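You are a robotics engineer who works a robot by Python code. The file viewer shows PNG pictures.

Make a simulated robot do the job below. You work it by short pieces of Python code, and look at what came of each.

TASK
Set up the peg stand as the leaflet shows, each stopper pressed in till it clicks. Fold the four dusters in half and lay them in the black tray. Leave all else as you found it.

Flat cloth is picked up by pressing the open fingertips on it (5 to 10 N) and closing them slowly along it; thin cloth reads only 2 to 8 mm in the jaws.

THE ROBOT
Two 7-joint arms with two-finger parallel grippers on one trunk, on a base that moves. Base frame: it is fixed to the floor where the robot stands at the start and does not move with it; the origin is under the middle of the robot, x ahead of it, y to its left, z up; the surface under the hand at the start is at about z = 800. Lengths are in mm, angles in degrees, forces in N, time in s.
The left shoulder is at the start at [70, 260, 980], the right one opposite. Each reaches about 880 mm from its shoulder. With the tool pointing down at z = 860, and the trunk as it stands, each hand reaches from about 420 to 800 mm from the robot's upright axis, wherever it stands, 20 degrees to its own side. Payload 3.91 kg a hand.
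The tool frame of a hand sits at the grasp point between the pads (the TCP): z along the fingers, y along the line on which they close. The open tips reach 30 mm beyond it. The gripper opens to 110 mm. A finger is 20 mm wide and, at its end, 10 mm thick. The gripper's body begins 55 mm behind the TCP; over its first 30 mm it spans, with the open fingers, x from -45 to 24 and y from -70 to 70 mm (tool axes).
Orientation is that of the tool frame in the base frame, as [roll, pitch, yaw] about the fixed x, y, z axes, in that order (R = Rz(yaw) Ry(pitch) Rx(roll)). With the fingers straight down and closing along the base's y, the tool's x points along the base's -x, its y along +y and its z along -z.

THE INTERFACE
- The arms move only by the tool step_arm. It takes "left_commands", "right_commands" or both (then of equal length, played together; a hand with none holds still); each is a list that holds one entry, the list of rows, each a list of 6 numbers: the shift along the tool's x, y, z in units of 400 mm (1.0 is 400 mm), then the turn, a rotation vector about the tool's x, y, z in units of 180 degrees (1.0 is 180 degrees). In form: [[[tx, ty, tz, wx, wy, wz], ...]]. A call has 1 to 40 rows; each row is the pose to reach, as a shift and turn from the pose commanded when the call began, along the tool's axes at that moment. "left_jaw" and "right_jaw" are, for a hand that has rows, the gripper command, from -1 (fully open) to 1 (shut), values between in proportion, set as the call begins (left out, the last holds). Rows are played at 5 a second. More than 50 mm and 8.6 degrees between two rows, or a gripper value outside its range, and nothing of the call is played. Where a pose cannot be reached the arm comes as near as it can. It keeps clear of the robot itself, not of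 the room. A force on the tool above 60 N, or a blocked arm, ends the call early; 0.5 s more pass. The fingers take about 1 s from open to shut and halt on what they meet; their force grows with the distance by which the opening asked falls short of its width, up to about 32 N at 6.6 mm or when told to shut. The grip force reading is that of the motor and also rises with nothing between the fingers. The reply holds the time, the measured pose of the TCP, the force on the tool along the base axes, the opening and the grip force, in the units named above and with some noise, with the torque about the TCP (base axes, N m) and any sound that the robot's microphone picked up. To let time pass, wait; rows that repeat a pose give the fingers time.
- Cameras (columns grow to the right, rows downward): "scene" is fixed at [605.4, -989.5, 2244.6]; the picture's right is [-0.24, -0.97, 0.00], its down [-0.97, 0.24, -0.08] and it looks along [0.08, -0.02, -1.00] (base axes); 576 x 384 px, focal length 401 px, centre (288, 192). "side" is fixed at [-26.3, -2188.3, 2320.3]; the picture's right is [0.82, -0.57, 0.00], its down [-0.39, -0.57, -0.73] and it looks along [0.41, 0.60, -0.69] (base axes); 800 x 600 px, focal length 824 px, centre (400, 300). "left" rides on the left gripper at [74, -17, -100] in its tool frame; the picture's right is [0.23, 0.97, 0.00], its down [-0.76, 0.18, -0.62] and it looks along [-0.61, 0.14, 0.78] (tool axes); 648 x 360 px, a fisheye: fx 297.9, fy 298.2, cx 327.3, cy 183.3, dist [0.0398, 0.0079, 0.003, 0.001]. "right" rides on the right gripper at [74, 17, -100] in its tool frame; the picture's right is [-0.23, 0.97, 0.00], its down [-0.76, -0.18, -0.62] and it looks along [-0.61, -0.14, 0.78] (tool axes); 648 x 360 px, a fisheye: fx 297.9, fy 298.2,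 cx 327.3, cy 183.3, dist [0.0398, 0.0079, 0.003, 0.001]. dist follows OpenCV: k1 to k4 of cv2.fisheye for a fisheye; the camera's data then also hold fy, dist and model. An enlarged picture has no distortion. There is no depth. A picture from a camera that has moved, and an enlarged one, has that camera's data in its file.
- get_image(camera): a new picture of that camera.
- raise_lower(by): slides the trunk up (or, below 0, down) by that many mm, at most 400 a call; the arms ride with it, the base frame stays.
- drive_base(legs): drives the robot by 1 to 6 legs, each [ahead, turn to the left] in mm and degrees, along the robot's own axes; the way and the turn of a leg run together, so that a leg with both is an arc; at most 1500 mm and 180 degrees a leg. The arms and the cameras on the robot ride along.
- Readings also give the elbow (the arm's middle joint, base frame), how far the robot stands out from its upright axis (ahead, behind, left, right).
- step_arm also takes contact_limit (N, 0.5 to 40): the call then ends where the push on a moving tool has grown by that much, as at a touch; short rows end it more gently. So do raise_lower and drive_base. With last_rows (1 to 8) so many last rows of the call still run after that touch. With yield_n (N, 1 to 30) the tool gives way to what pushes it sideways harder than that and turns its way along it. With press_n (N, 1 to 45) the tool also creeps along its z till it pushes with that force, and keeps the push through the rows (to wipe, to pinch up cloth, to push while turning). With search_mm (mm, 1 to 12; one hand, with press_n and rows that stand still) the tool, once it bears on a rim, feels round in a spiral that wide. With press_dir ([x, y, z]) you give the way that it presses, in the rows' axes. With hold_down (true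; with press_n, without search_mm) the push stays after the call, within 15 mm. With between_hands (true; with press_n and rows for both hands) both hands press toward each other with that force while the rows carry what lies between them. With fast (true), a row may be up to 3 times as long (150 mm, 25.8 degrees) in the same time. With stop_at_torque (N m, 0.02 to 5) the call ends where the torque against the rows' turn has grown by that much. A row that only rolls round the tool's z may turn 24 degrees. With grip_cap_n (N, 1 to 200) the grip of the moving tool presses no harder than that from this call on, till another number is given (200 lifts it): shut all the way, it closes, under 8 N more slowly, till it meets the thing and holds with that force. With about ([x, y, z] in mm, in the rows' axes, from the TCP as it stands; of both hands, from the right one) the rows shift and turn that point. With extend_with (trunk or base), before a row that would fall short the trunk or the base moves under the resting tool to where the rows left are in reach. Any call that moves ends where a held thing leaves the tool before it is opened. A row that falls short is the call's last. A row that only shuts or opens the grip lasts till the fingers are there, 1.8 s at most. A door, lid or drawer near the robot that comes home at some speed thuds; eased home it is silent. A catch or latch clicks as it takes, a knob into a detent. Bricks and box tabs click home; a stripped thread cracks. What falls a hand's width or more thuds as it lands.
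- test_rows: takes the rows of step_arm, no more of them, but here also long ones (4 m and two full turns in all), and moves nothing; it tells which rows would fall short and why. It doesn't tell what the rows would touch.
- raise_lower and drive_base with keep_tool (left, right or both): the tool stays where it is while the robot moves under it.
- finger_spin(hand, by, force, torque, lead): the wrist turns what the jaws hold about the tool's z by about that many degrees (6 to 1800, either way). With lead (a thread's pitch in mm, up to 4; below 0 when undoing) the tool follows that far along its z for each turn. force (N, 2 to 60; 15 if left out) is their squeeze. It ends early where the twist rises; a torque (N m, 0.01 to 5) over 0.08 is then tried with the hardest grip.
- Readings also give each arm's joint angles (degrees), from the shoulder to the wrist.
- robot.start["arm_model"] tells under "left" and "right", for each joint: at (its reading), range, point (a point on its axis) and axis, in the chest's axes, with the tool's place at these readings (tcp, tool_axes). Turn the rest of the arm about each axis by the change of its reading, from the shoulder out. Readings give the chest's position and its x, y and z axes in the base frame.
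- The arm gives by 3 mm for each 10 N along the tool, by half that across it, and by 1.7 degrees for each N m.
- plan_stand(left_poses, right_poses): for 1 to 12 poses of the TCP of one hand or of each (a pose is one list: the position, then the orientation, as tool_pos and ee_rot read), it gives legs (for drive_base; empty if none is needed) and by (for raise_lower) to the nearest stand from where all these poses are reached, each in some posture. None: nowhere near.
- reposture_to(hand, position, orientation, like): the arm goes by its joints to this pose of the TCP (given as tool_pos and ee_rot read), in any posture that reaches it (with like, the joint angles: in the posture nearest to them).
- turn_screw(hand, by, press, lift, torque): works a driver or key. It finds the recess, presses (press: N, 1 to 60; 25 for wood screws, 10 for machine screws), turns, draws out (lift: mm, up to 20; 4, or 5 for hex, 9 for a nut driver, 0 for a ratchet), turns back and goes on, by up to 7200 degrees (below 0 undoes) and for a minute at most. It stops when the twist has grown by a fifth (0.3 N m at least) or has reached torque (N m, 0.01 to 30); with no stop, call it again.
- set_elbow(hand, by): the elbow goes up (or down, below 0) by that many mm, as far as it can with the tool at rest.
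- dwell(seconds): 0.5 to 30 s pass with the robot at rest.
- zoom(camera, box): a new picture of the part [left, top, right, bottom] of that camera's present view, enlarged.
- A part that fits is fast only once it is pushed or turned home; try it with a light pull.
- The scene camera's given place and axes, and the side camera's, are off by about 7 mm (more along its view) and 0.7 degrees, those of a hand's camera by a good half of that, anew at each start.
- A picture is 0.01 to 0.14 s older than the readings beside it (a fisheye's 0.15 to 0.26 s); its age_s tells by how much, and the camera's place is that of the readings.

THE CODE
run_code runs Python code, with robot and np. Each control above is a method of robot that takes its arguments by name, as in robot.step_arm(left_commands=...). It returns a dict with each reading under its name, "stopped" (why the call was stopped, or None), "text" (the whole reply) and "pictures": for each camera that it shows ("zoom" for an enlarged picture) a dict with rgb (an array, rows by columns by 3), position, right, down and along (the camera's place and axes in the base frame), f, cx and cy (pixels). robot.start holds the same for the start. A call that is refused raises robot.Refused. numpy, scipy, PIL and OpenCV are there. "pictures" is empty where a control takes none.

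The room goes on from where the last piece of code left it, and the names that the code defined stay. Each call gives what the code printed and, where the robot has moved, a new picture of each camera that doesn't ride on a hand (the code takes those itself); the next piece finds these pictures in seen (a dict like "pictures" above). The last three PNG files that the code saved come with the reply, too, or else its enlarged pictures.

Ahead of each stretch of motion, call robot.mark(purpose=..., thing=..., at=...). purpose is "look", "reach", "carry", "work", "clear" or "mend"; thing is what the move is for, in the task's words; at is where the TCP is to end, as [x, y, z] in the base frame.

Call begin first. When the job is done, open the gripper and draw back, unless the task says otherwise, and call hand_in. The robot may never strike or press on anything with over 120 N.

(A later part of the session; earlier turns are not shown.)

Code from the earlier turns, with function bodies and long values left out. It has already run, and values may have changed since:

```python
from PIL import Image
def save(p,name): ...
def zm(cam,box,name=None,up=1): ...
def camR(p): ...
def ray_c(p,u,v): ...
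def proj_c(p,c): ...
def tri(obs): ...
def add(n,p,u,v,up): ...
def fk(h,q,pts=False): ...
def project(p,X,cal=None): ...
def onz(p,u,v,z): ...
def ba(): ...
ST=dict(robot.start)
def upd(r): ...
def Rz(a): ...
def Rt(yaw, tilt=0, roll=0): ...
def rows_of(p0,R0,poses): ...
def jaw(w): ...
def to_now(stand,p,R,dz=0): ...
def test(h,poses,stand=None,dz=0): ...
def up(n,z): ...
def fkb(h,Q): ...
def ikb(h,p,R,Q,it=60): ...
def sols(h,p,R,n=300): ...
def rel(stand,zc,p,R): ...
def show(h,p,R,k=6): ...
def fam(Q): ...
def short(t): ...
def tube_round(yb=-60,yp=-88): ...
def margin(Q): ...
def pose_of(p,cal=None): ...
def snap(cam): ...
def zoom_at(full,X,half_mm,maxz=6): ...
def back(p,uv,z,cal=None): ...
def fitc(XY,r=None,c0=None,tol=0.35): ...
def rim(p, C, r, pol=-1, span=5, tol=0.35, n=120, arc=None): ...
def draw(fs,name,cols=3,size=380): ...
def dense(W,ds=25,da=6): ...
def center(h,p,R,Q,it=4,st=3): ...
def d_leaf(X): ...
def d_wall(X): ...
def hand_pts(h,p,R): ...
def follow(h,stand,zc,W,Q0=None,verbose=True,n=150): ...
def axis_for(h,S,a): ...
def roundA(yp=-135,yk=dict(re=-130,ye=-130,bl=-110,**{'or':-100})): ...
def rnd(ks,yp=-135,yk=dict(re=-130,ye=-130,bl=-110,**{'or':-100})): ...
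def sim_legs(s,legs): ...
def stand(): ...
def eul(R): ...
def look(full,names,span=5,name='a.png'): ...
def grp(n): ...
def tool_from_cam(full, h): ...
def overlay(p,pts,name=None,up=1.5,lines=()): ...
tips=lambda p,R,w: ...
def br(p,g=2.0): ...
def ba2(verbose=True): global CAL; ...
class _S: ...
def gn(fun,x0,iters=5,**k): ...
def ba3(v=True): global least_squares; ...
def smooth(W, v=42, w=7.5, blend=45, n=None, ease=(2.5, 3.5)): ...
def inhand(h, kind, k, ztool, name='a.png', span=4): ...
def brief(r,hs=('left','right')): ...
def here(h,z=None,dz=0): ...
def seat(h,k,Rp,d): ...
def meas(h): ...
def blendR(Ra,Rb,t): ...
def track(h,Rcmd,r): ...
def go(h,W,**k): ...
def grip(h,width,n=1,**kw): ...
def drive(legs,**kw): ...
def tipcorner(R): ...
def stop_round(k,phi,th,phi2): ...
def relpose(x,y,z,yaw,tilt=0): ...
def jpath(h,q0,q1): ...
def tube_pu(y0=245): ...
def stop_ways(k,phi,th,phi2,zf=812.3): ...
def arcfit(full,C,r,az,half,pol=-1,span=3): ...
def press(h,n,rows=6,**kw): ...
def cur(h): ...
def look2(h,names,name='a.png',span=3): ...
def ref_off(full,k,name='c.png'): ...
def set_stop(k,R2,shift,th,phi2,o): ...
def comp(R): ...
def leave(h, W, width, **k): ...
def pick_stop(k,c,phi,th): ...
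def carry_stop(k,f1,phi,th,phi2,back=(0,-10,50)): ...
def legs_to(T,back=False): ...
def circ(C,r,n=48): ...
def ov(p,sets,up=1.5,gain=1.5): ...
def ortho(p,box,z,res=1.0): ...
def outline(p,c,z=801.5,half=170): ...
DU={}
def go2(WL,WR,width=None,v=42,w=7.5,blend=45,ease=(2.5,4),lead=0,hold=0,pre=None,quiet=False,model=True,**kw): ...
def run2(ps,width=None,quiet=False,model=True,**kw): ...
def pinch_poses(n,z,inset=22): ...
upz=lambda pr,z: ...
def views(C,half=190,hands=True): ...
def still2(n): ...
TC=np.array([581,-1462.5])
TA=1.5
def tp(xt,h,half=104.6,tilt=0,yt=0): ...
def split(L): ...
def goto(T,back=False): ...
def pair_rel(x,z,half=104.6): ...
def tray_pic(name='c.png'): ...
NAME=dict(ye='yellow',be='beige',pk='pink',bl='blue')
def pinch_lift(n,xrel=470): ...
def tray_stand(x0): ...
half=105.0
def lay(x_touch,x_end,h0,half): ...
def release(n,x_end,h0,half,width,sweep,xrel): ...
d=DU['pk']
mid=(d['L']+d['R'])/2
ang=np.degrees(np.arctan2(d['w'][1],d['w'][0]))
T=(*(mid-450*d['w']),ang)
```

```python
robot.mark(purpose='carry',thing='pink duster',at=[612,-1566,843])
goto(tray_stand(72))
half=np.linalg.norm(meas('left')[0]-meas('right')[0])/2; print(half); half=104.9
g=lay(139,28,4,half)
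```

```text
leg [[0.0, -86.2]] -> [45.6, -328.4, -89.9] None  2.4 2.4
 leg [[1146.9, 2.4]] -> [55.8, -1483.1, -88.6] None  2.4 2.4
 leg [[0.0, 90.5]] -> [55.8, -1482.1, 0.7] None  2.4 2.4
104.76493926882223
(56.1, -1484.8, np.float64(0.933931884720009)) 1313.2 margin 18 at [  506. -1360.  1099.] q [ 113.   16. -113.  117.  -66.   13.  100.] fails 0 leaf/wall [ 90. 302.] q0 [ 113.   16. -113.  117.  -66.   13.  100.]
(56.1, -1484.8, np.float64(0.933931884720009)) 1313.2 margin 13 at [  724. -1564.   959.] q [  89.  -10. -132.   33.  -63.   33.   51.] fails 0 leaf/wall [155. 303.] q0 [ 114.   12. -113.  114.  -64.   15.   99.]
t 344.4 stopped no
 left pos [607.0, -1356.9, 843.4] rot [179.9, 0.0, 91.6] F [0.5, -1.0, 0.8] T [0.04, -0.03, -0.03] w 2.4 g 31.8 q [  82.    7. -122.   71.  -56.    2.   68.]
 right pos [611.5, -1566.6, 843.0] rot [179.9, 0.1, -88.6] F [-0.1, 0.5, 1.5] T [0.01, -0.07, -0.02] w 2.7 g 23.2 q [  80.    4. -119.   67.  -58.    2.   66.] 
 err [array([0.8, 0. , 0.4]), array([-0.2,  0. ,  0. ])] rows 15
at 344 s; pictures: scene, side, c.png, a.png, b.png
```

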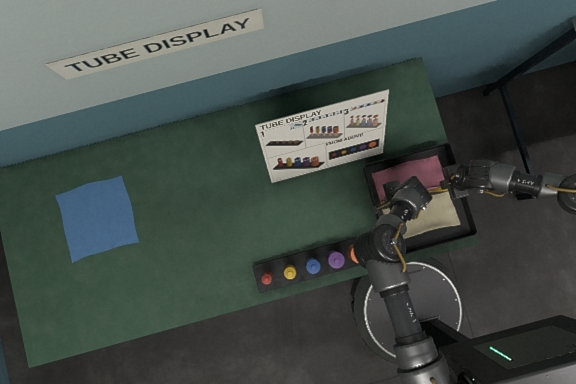

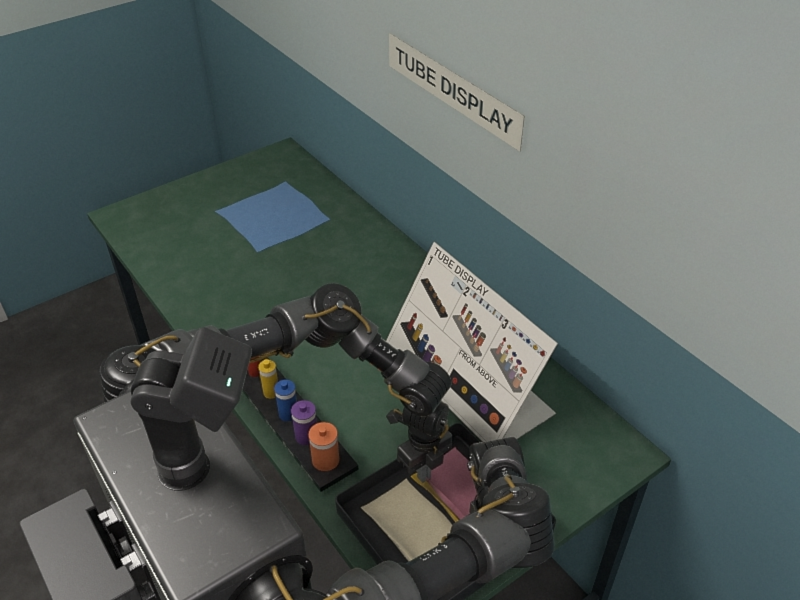

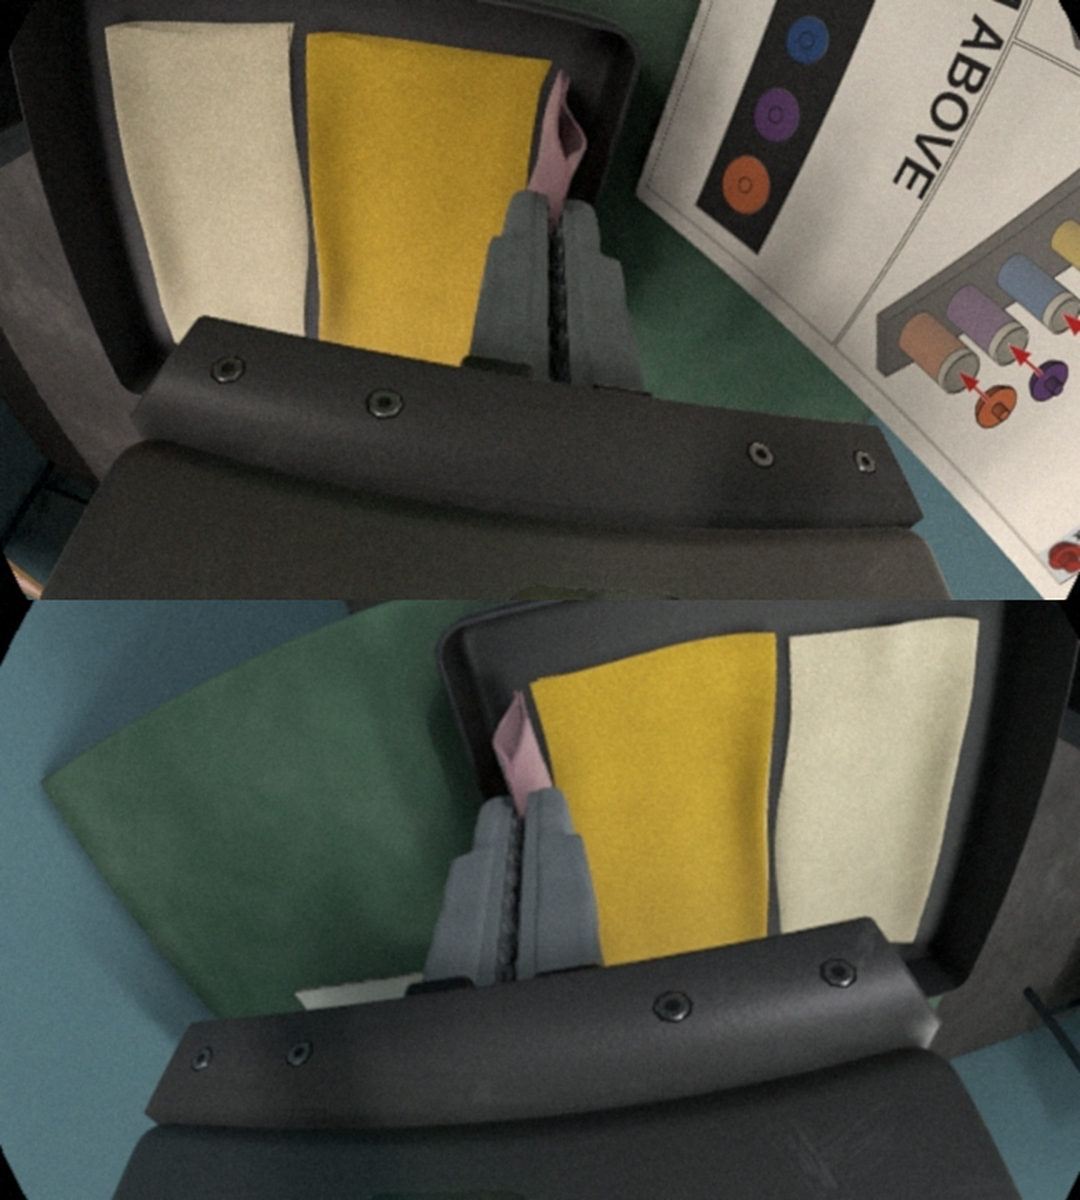

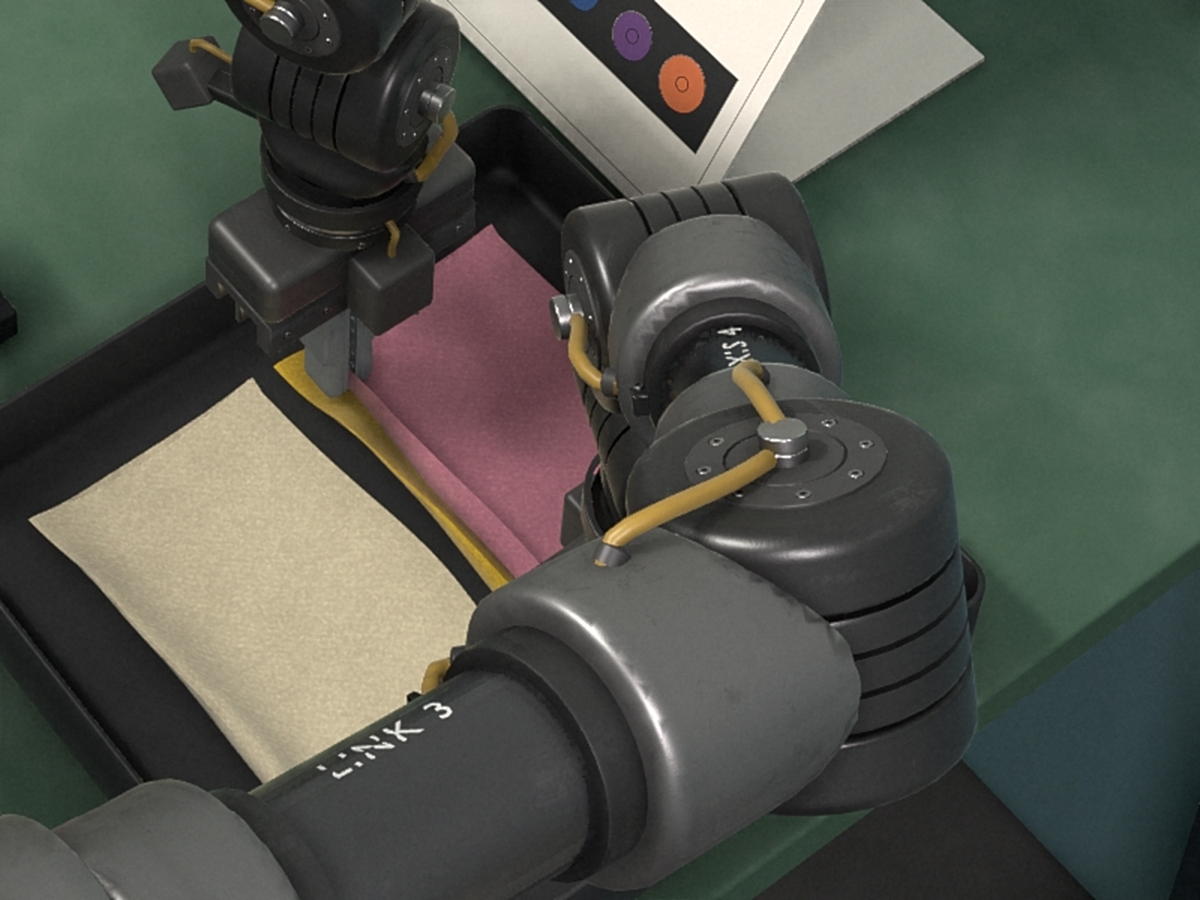

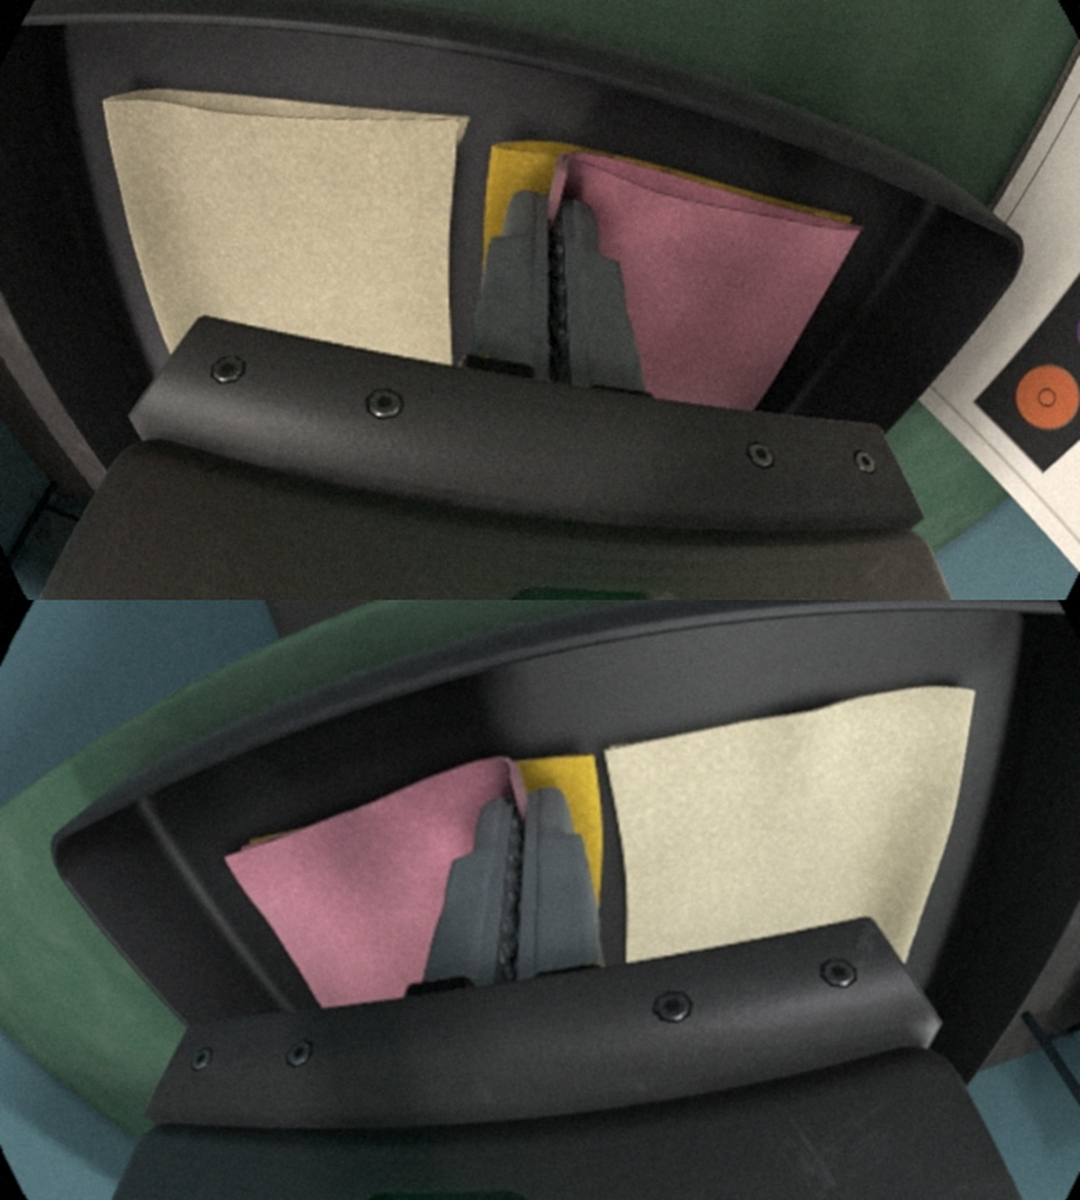

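```python
release('pk',28,5,half,16,24,530)
d=DU['bl']; mid=(d['L']+d['R'])/2; ang=np.degrees(np.arctan2(d['w'][1],d['w'][0]))
T=(*(mid-608*d['w']),ang); print(T,'leg',np.hypot(T[0]-360,T[1]+58))
robot.mark(purpose='reach',thing='blue duster',at=[796,-433,831])
goto(T,back=True); tray_pic()
```

```text
t 347.9 stopped no
 left pos [584.0, -1371.3, 999.8] rot [-179.7, -0.1, 91.1] F [-0.1, -0.6, -0.1] T [0.06, -0.01, 0.0] w 16.3 g 0.1 q [  98.   12. -113.   92.  -68.    7.   80.]
 right pos [587.9, -1581.0, 999.5] rot [180.0, 0.2, -89.1] F [-0.4, -0.1, 0.2] T [0.0, -0.05, 0.0] w 15.6 g 0.1 q [  96.   12. -110.   92.  -71.    5.   79.] 
 err [array([-0.2,  0.1, -0.2]), array([ 0.4, -0.4, -0.5])] rows 13
(np.float64(181.72842160297637), np.float64(-362.77859070659264), np.float64(3.2342633353933645)) leg 353.08744670019473
 leg [[0.0, -97.3]] -> [57.1, -1486.3, -98.3] None  16.3 15.6
 leg [[-1128.9, 3.9]] -> [178.2, -360.1, -93.7] None  16.3 15.6
 leg [[0.0, 96.9]] -> [174.1, -361.7, 4.5] None  16.3 15.6
at 363 s; pictures: scene, side, c.png, a.png
```

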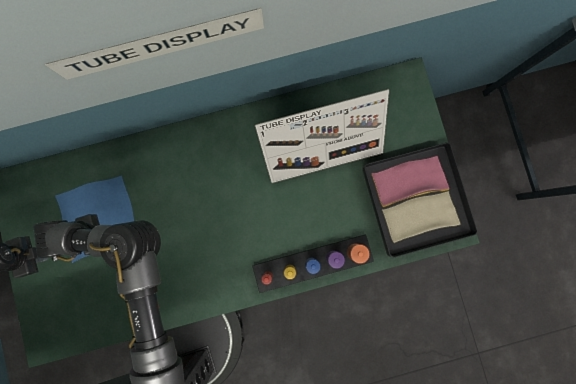

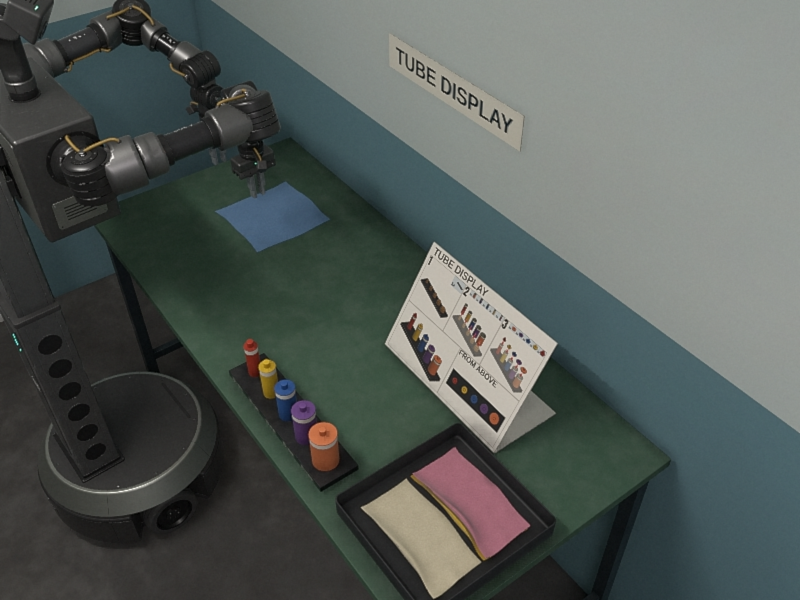

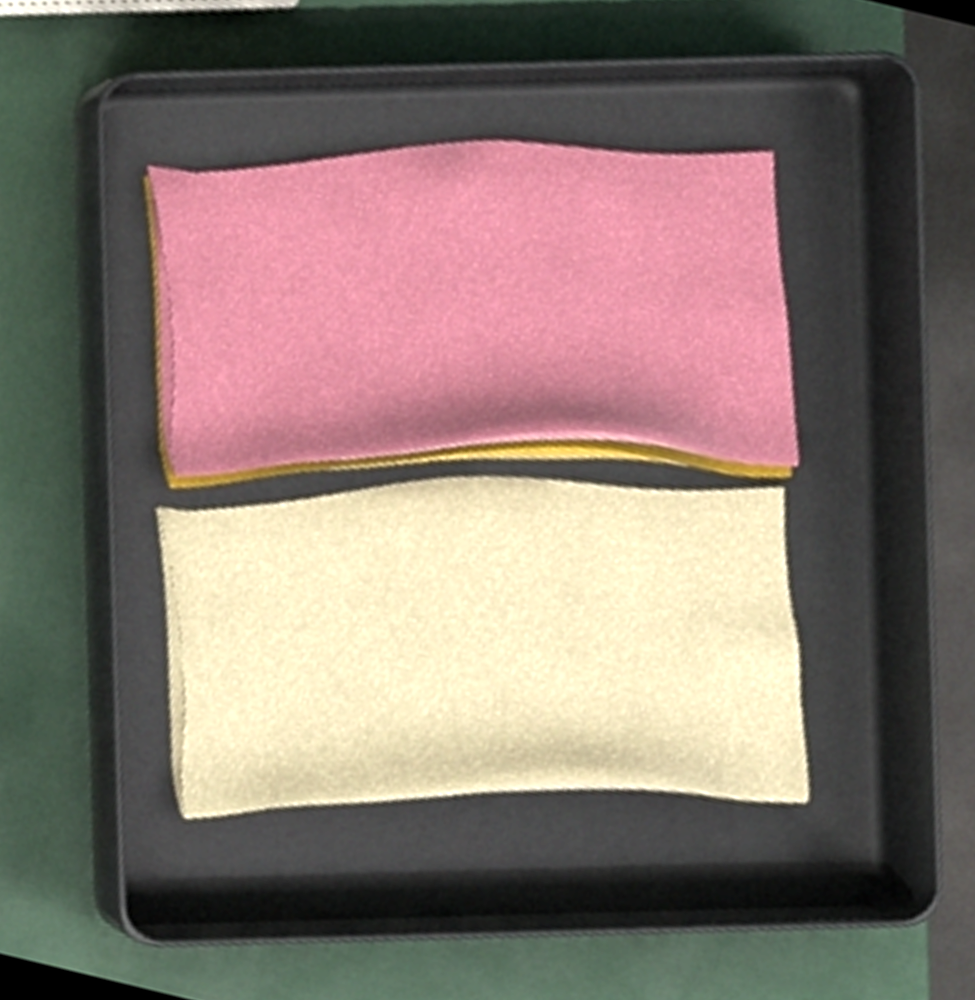

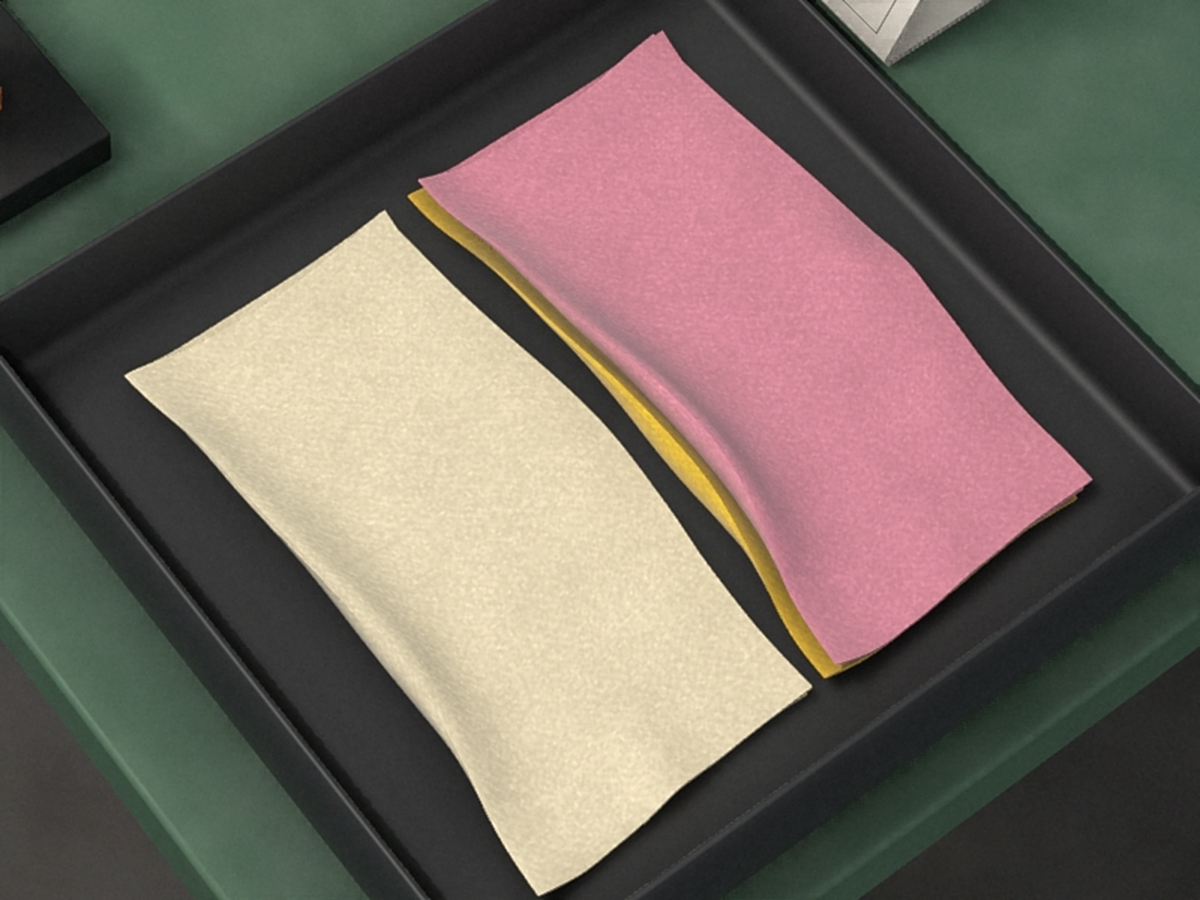

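```python
g=pinch_lift('bl',xrel=490)
```

```text
(175.4, -360.6, np.float64(4.433421276761573)) 1316.9 margin 15 at [ 784. -224.  828.] q [  74.   -8. -123.   32.  -59.   16.   48.] fails 0 leaf/wall [681. 202.] q0 [  99.   11. -117.   92.  -64.    8.   81.]
(175.4, -360.6, np.float64(4.433421276761573)) 1316.9 margin 17 at [ 712. -424.  999.] q [  98.   11. -115.   92.  -67.    7.   80.] fails 0 leaf/wall [434. 197.] q0 [  98.   11. -115.   92.  -67.    7.   80.]
t 365.4 stopped no
 left pos [783.7, -224.0, 843.3] rot [-179.9, 0.1, 93.4] F [0.1, -0.5, 0.3] T [0.05, 0.03, 0.01] w 46.2 g 0.1 q [  78.   -6. -127.   40.  -57.   18.   54.]
 right pos [795.5, -433.2, 843.1] rot [-179.9, 0.0, -86.6] F [-0.4, -0.1, 0.5] T [0.0, -0.06, 0.0] w 45.6 g 0.1 q [  78.    0. -122.   46.  -58.   12.   54.] 
 err [array([-0.2,  0. ,  0.3]), array([-0.2, -0.3,  0.1])] rows 8
t 366.7 stopped no
 left pos [784.3, -223.7, 831.6] rot [179.9, -0.2, 93.1] F [0.5, -0.3, 8.3] T [0.1, 0.05, 0.06] w 46.2 g 0.2 q [  76.   -8. -129.   34.  -56.   20.   52.]
 right pos [794.9, -432.9, 831.5] rot [-179.9, -0.1, -86.6] F [-1.4, -0.8, 10.2] T [-0.09, 0.06, 0.02] w 45.6 g 0.0 q [  76.   -1. -123.   42.  -57.   13.   53.] {'left_mean force': [1.05, 0.71, 11.08], 'right_mean force': [0.14, -0.86, 9.51]}
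 err [array([ 0.4,  0.3, -1.4]), array([-0.8,  0. , -1.5])] rows 5
t 372.9 stopped no
 left pos [783.5, -224.4, 831.5] rot [179.7, -0.3, 93.3] F [-0.7, 0.3, 8.0] T [0.08, 0.05, 0.01] w 2.7 g 8.6 q [  76.   -8. -128.   35.  -56.   19.   53.]
 right pos [795.0, -432.2, 831.6] rot [-179.7, -0.1, -86.9] F [0.5, 0.8, 5.8] T [0.0, -0.08, 0.0] w 2.4 g 32.2 q [  76.   -1. -122.   43.  -57.   12.   53.] {'left_mean force': [-0.41, 0.26, 6.9], 'right_mean force': [0.1, 0.77, 6.95]}
t 376.5 stopped no
 left pos [659.3, -233.4, 1099.9] rot [179.8, -0.2, 93.3] F [0.1, -0.9, -0.1] T [0.03, 0.02, -0.01] w 2.7 g 8.8 q [ 110.   12. -110.  104.  -71.   15.   90.]
 right pos [671.3, -441.9, 1098.8] rot [-179.9, -0.1, -87.0] F [-0.3, 0.2, 0.4] T [0.04, -0.02, 0.0] w 2.4 g 32.3 q [ 111.   16. -112.  108.  -69.   14.   92.] 
 err [array([-0.1,  0.6, -0.1]), array([ 0.4, -0.1, -1.2])] rows 16
spacing 208.8479351106924
at 378 s; pictures: scene, side, a.png, b.png
```

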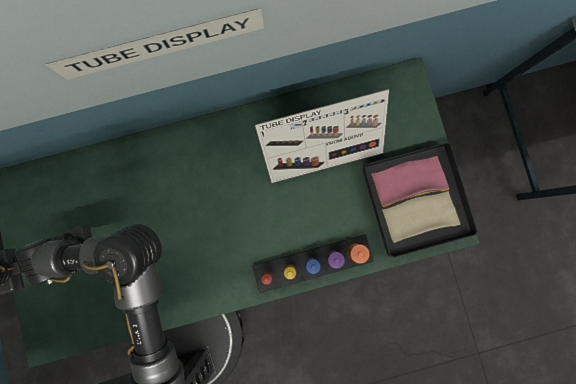

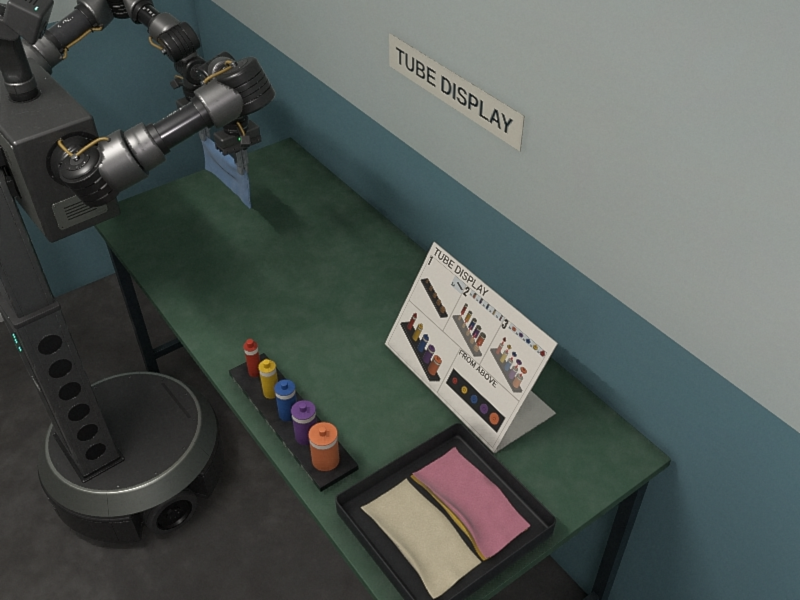

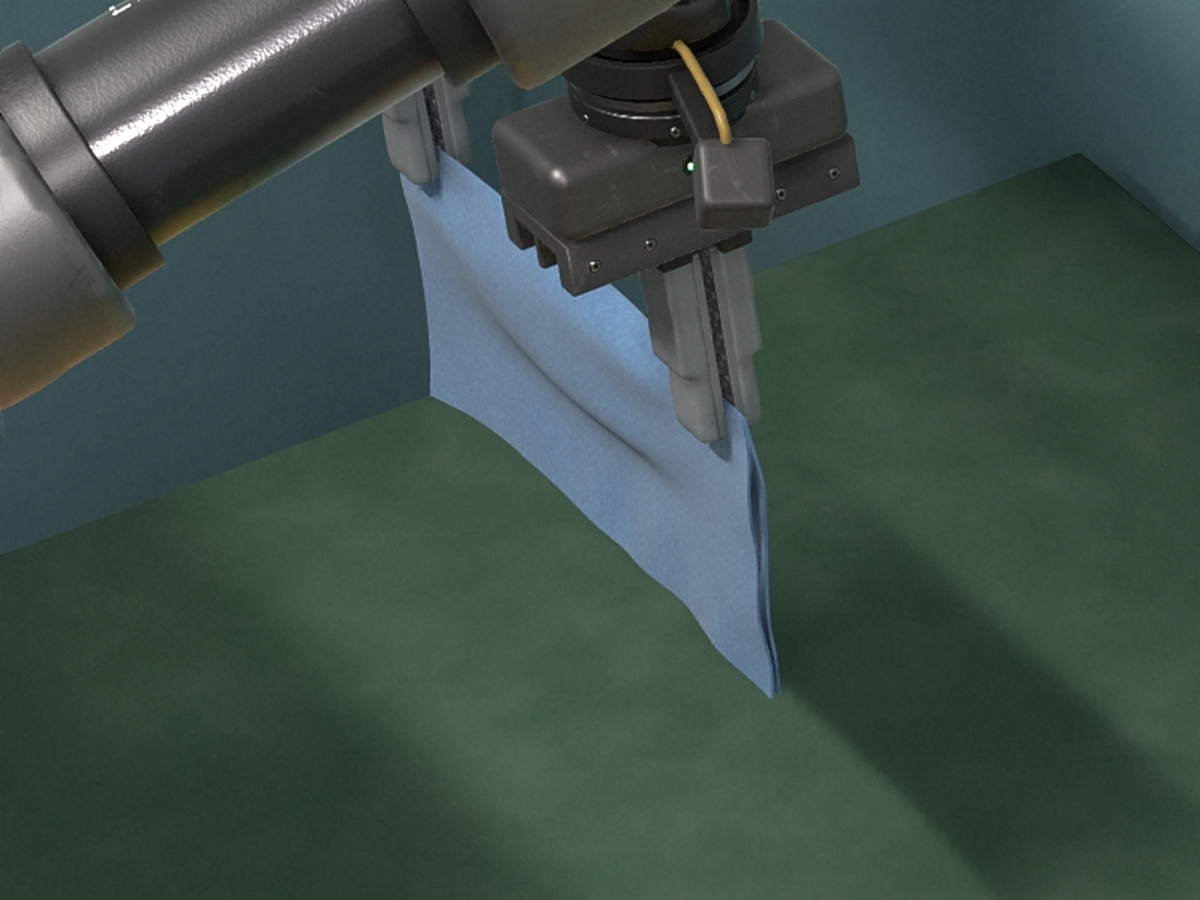

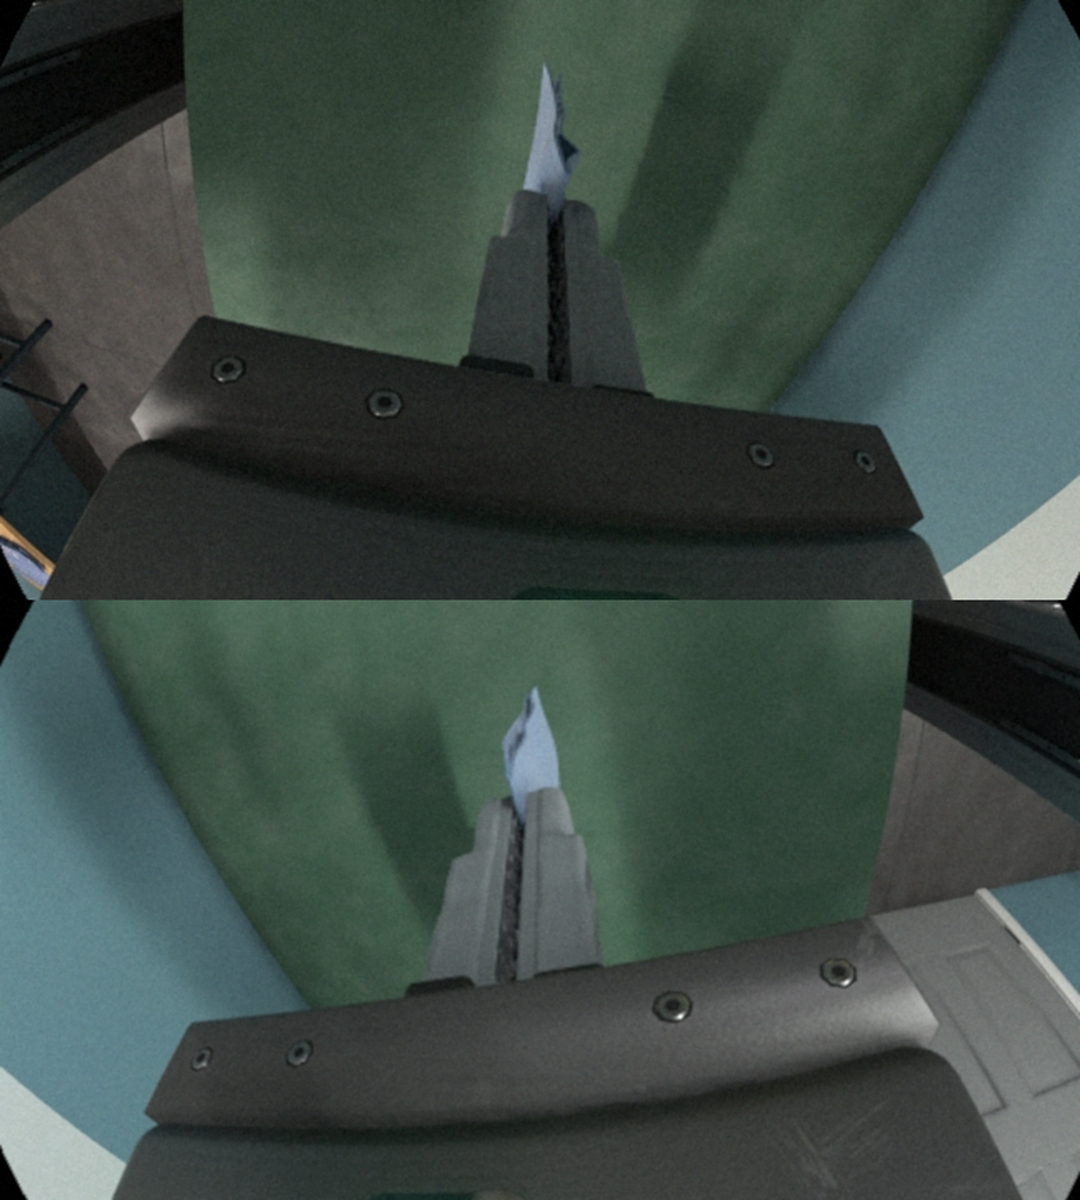

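```python
robot.mark(purpose='carry',thing='blue duster',at=[474,-1570,843])
goto(tray_stand(55))
half=np.linalg.norm(meas('left')[0]-meas('right')[0])/2; print(half); half=104.8
g=lay(0,-110,4,half)
```

```text
leg [[0.0, -100.5]] -> [173.7, -358.2, -96.9] None  2.7 2.4
 leg [[1122.5, 1.5]] -> [52.0, -1467.5, -95.7] None  2.7 2.4
 leg [[0.0, 97.3]] -> [52.2, -1465.3, 2.0] None  2.7 2.4
104.26238535540993
(51.9, -1466.5, np.float64(1.8795671701348944)) 1315.9 margin 17 at [  541. -1362.  1099.] q [ 112.   11. -113.  105.  -67.   16.   91.] fails 0 leaf/wall [210. 441.] q0 [ 112.   11. -113.  105.  -67.   16.   91.]
(51.9, -1466.5, np.float64(1.8795671701348944)) 1315.9 margin 19 at [  544. -1570.  1099.] q [ 113.   15. -115.  108.  -65.   15.   93.] fails 0 leaf/wall [245. 442.] q0 [ 113.   15. -115.  108.  -65.   15.   93.]
t 400.8 stopped no
 left pos [468.4, -1360.6, 842.8] rot [-180.0, -0.1, 91.4] F [0.2, -1.0, 0.4] T [0.01, -0.01, -0.01] w 2.7 g 8.8 q [  81.    8. -123.  100.  -57.  -14.   90.]
 right pos [473.8, -1569.8, 842.9] rot [180.0, 0.0, -88.2] F [-0.2, 0.7, 1.4] T [0.01, -0.09, -0.03] w 2.4 g 31.8 q [  82.   11. -125.  102.  -56.  -15.   89.] 
 err [array([ 0.1,  0. , -0.2]), array([ 0. ,  0.3, -0.1])] rows 15
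at 401 s; pictures: scene, side, c.png, a.png, b.png
```

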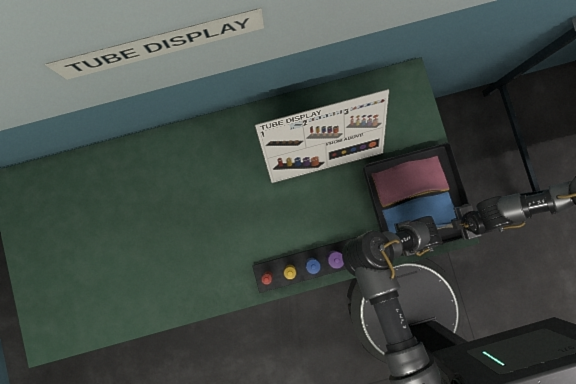

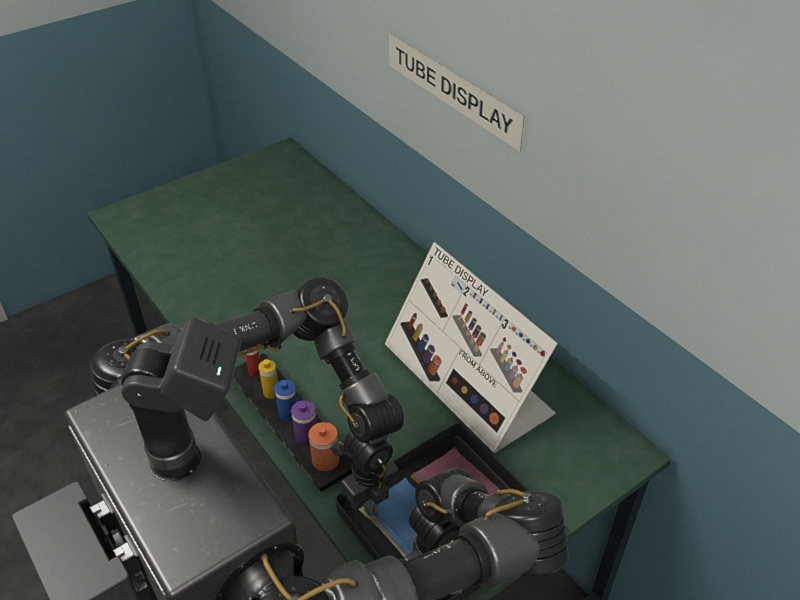

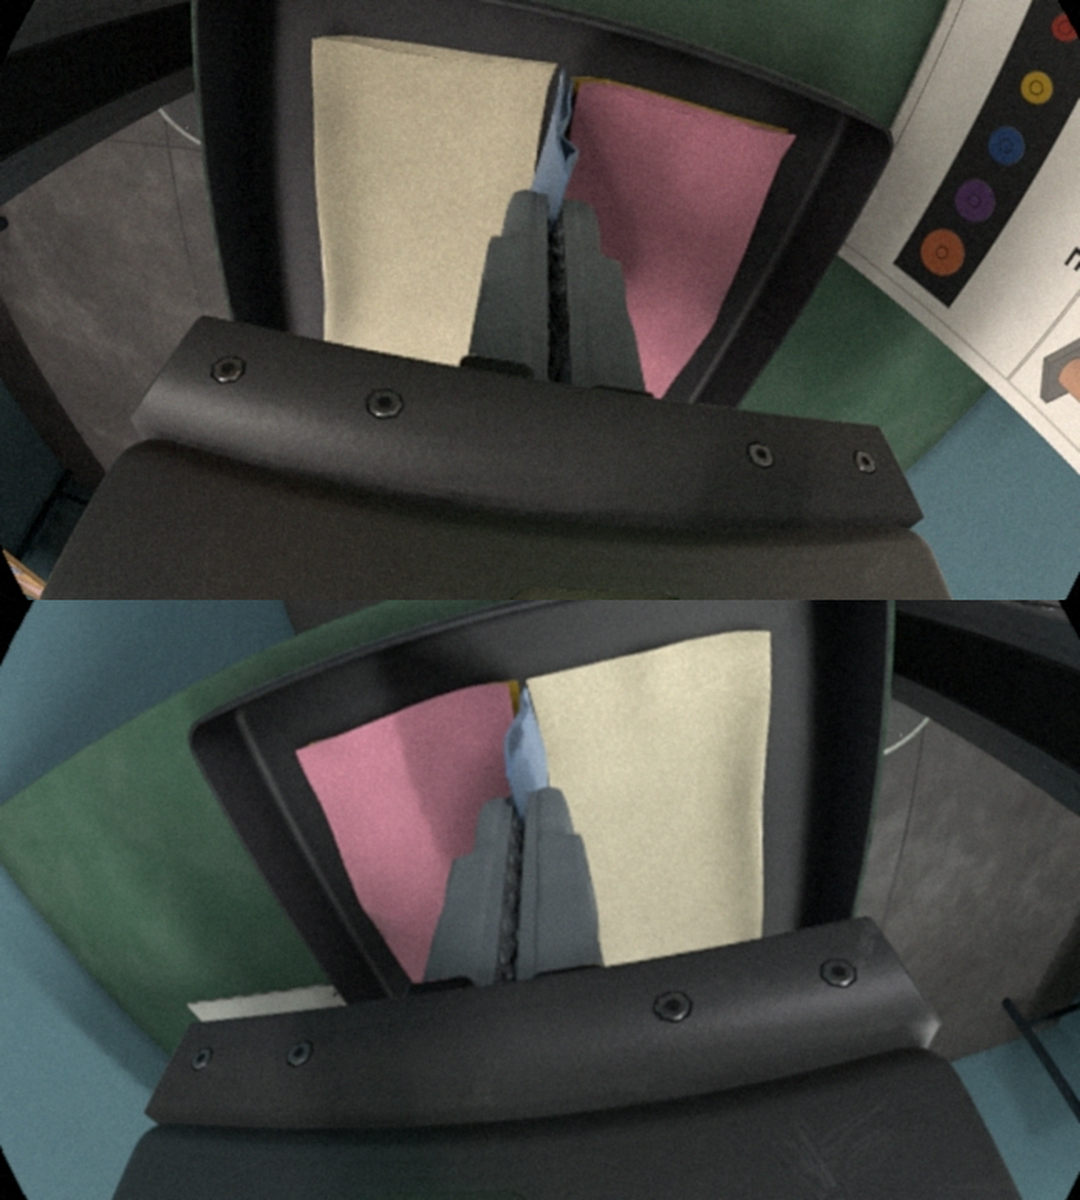

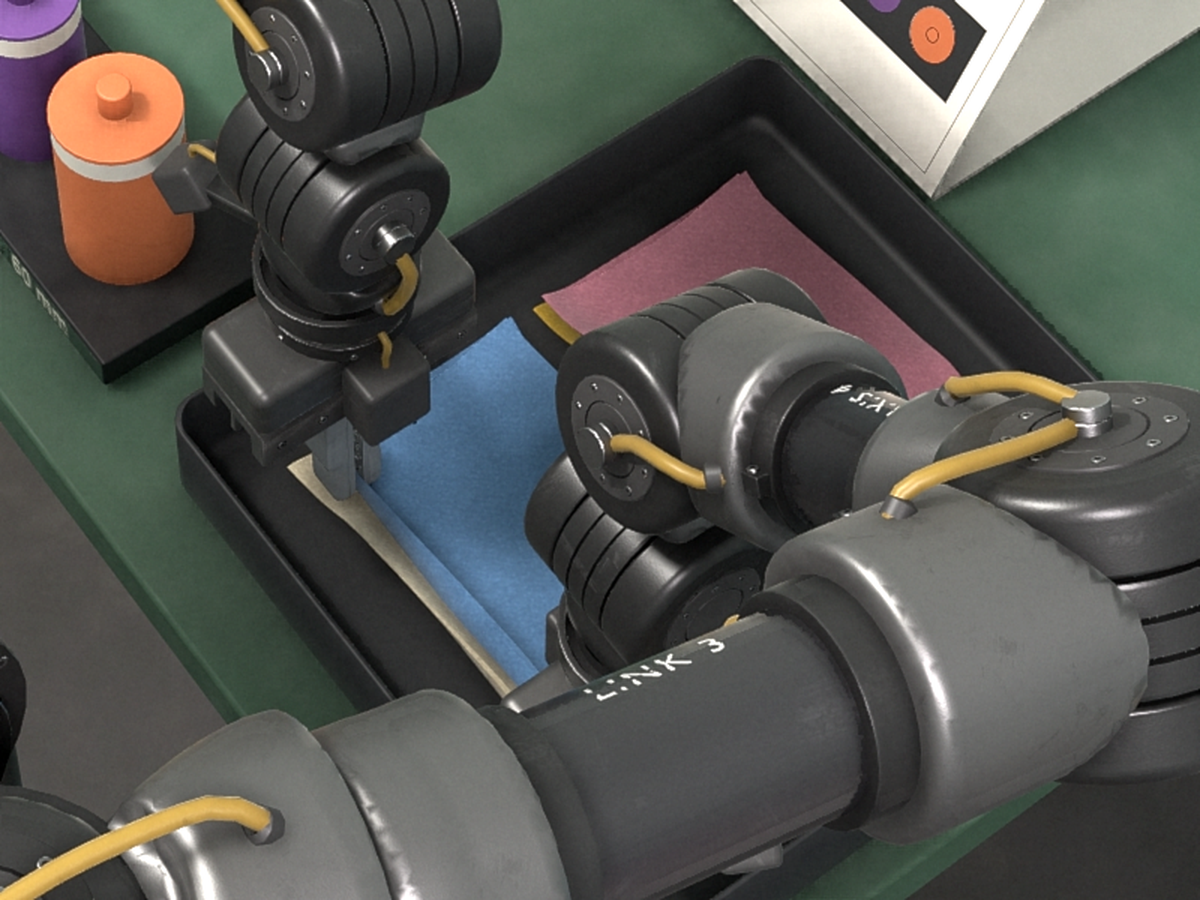

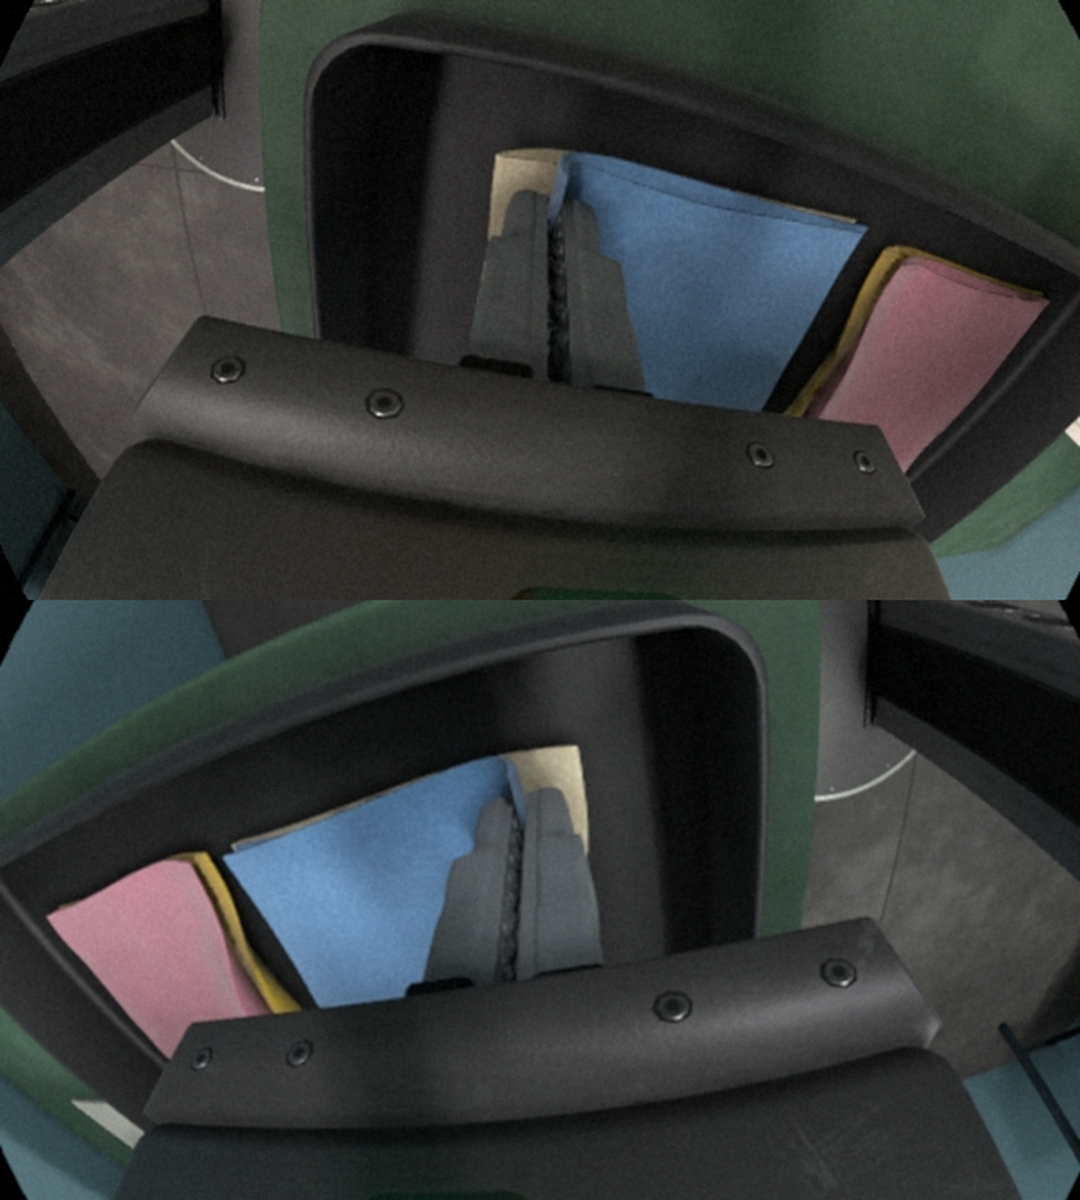

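```python
fin=(relpose(385,200,1060,-90),relpose(385,-230,1060,90))
robot.mark(purpose='clear',thing='blue duster',at=fin[1][0].round().tolist())
ps={}; x_end=-110; sweep=21; h0=5
for i,h in enumerate(('left','right')):
    p0=cur(h); s1=tp(x_end-sweep*0.45,6.5+h0,half)[i]; s2=tp(x_end-sweep*0.9,8+h0,half)[i]; s3=tp(x_end-sweep,18+h0,half)[i]
    ps[h]=[p0,p0,s1,s2,s3]; 
run_a={h:ps[h]+smooth([ps[h][-1],tp(x_end-sweep,150,half)[i],fin[i]],v=35,blend=35,n=10,ease=(1.8,3)) for i,h in enumerate(('left','right'))}
run2(run_a,15)
tray_pic()
Image.fromarray(np.vstack([br(snap('left'),1.3),br(snap('right'),1.3)])).resize((1080,1200),Image.LANCZOS).save('b.png')
```

```text
t 404.7 stopped no
 left pos [430.1, -1253.3, 1060.0] rot [179.9, 0.0, 91.9] F [-0.1, -0.6, 0.1] T [0.06, -0.01, 0.0] w 14.6 g 0.1 q [ 108.   29. -114.  136.  -68.    1.  103.]
 right pos [444.0, -1684.1, 1059.4] rot [-179.9, -0.2, -88.2] F [-0.4, 0.1, 0.3] T [-0.02, -0.05, 0.01] w 15.6 g 0.1 q [ 110.   34. -117.  136.  -67.    0.   99.] 
 err [array([-0.1,  0.4,  0. ]), array([-0.3, -0.7, -0.6])] rows 15
at 405 s; pictures: scene, side, c.png, a.png, b.png
```

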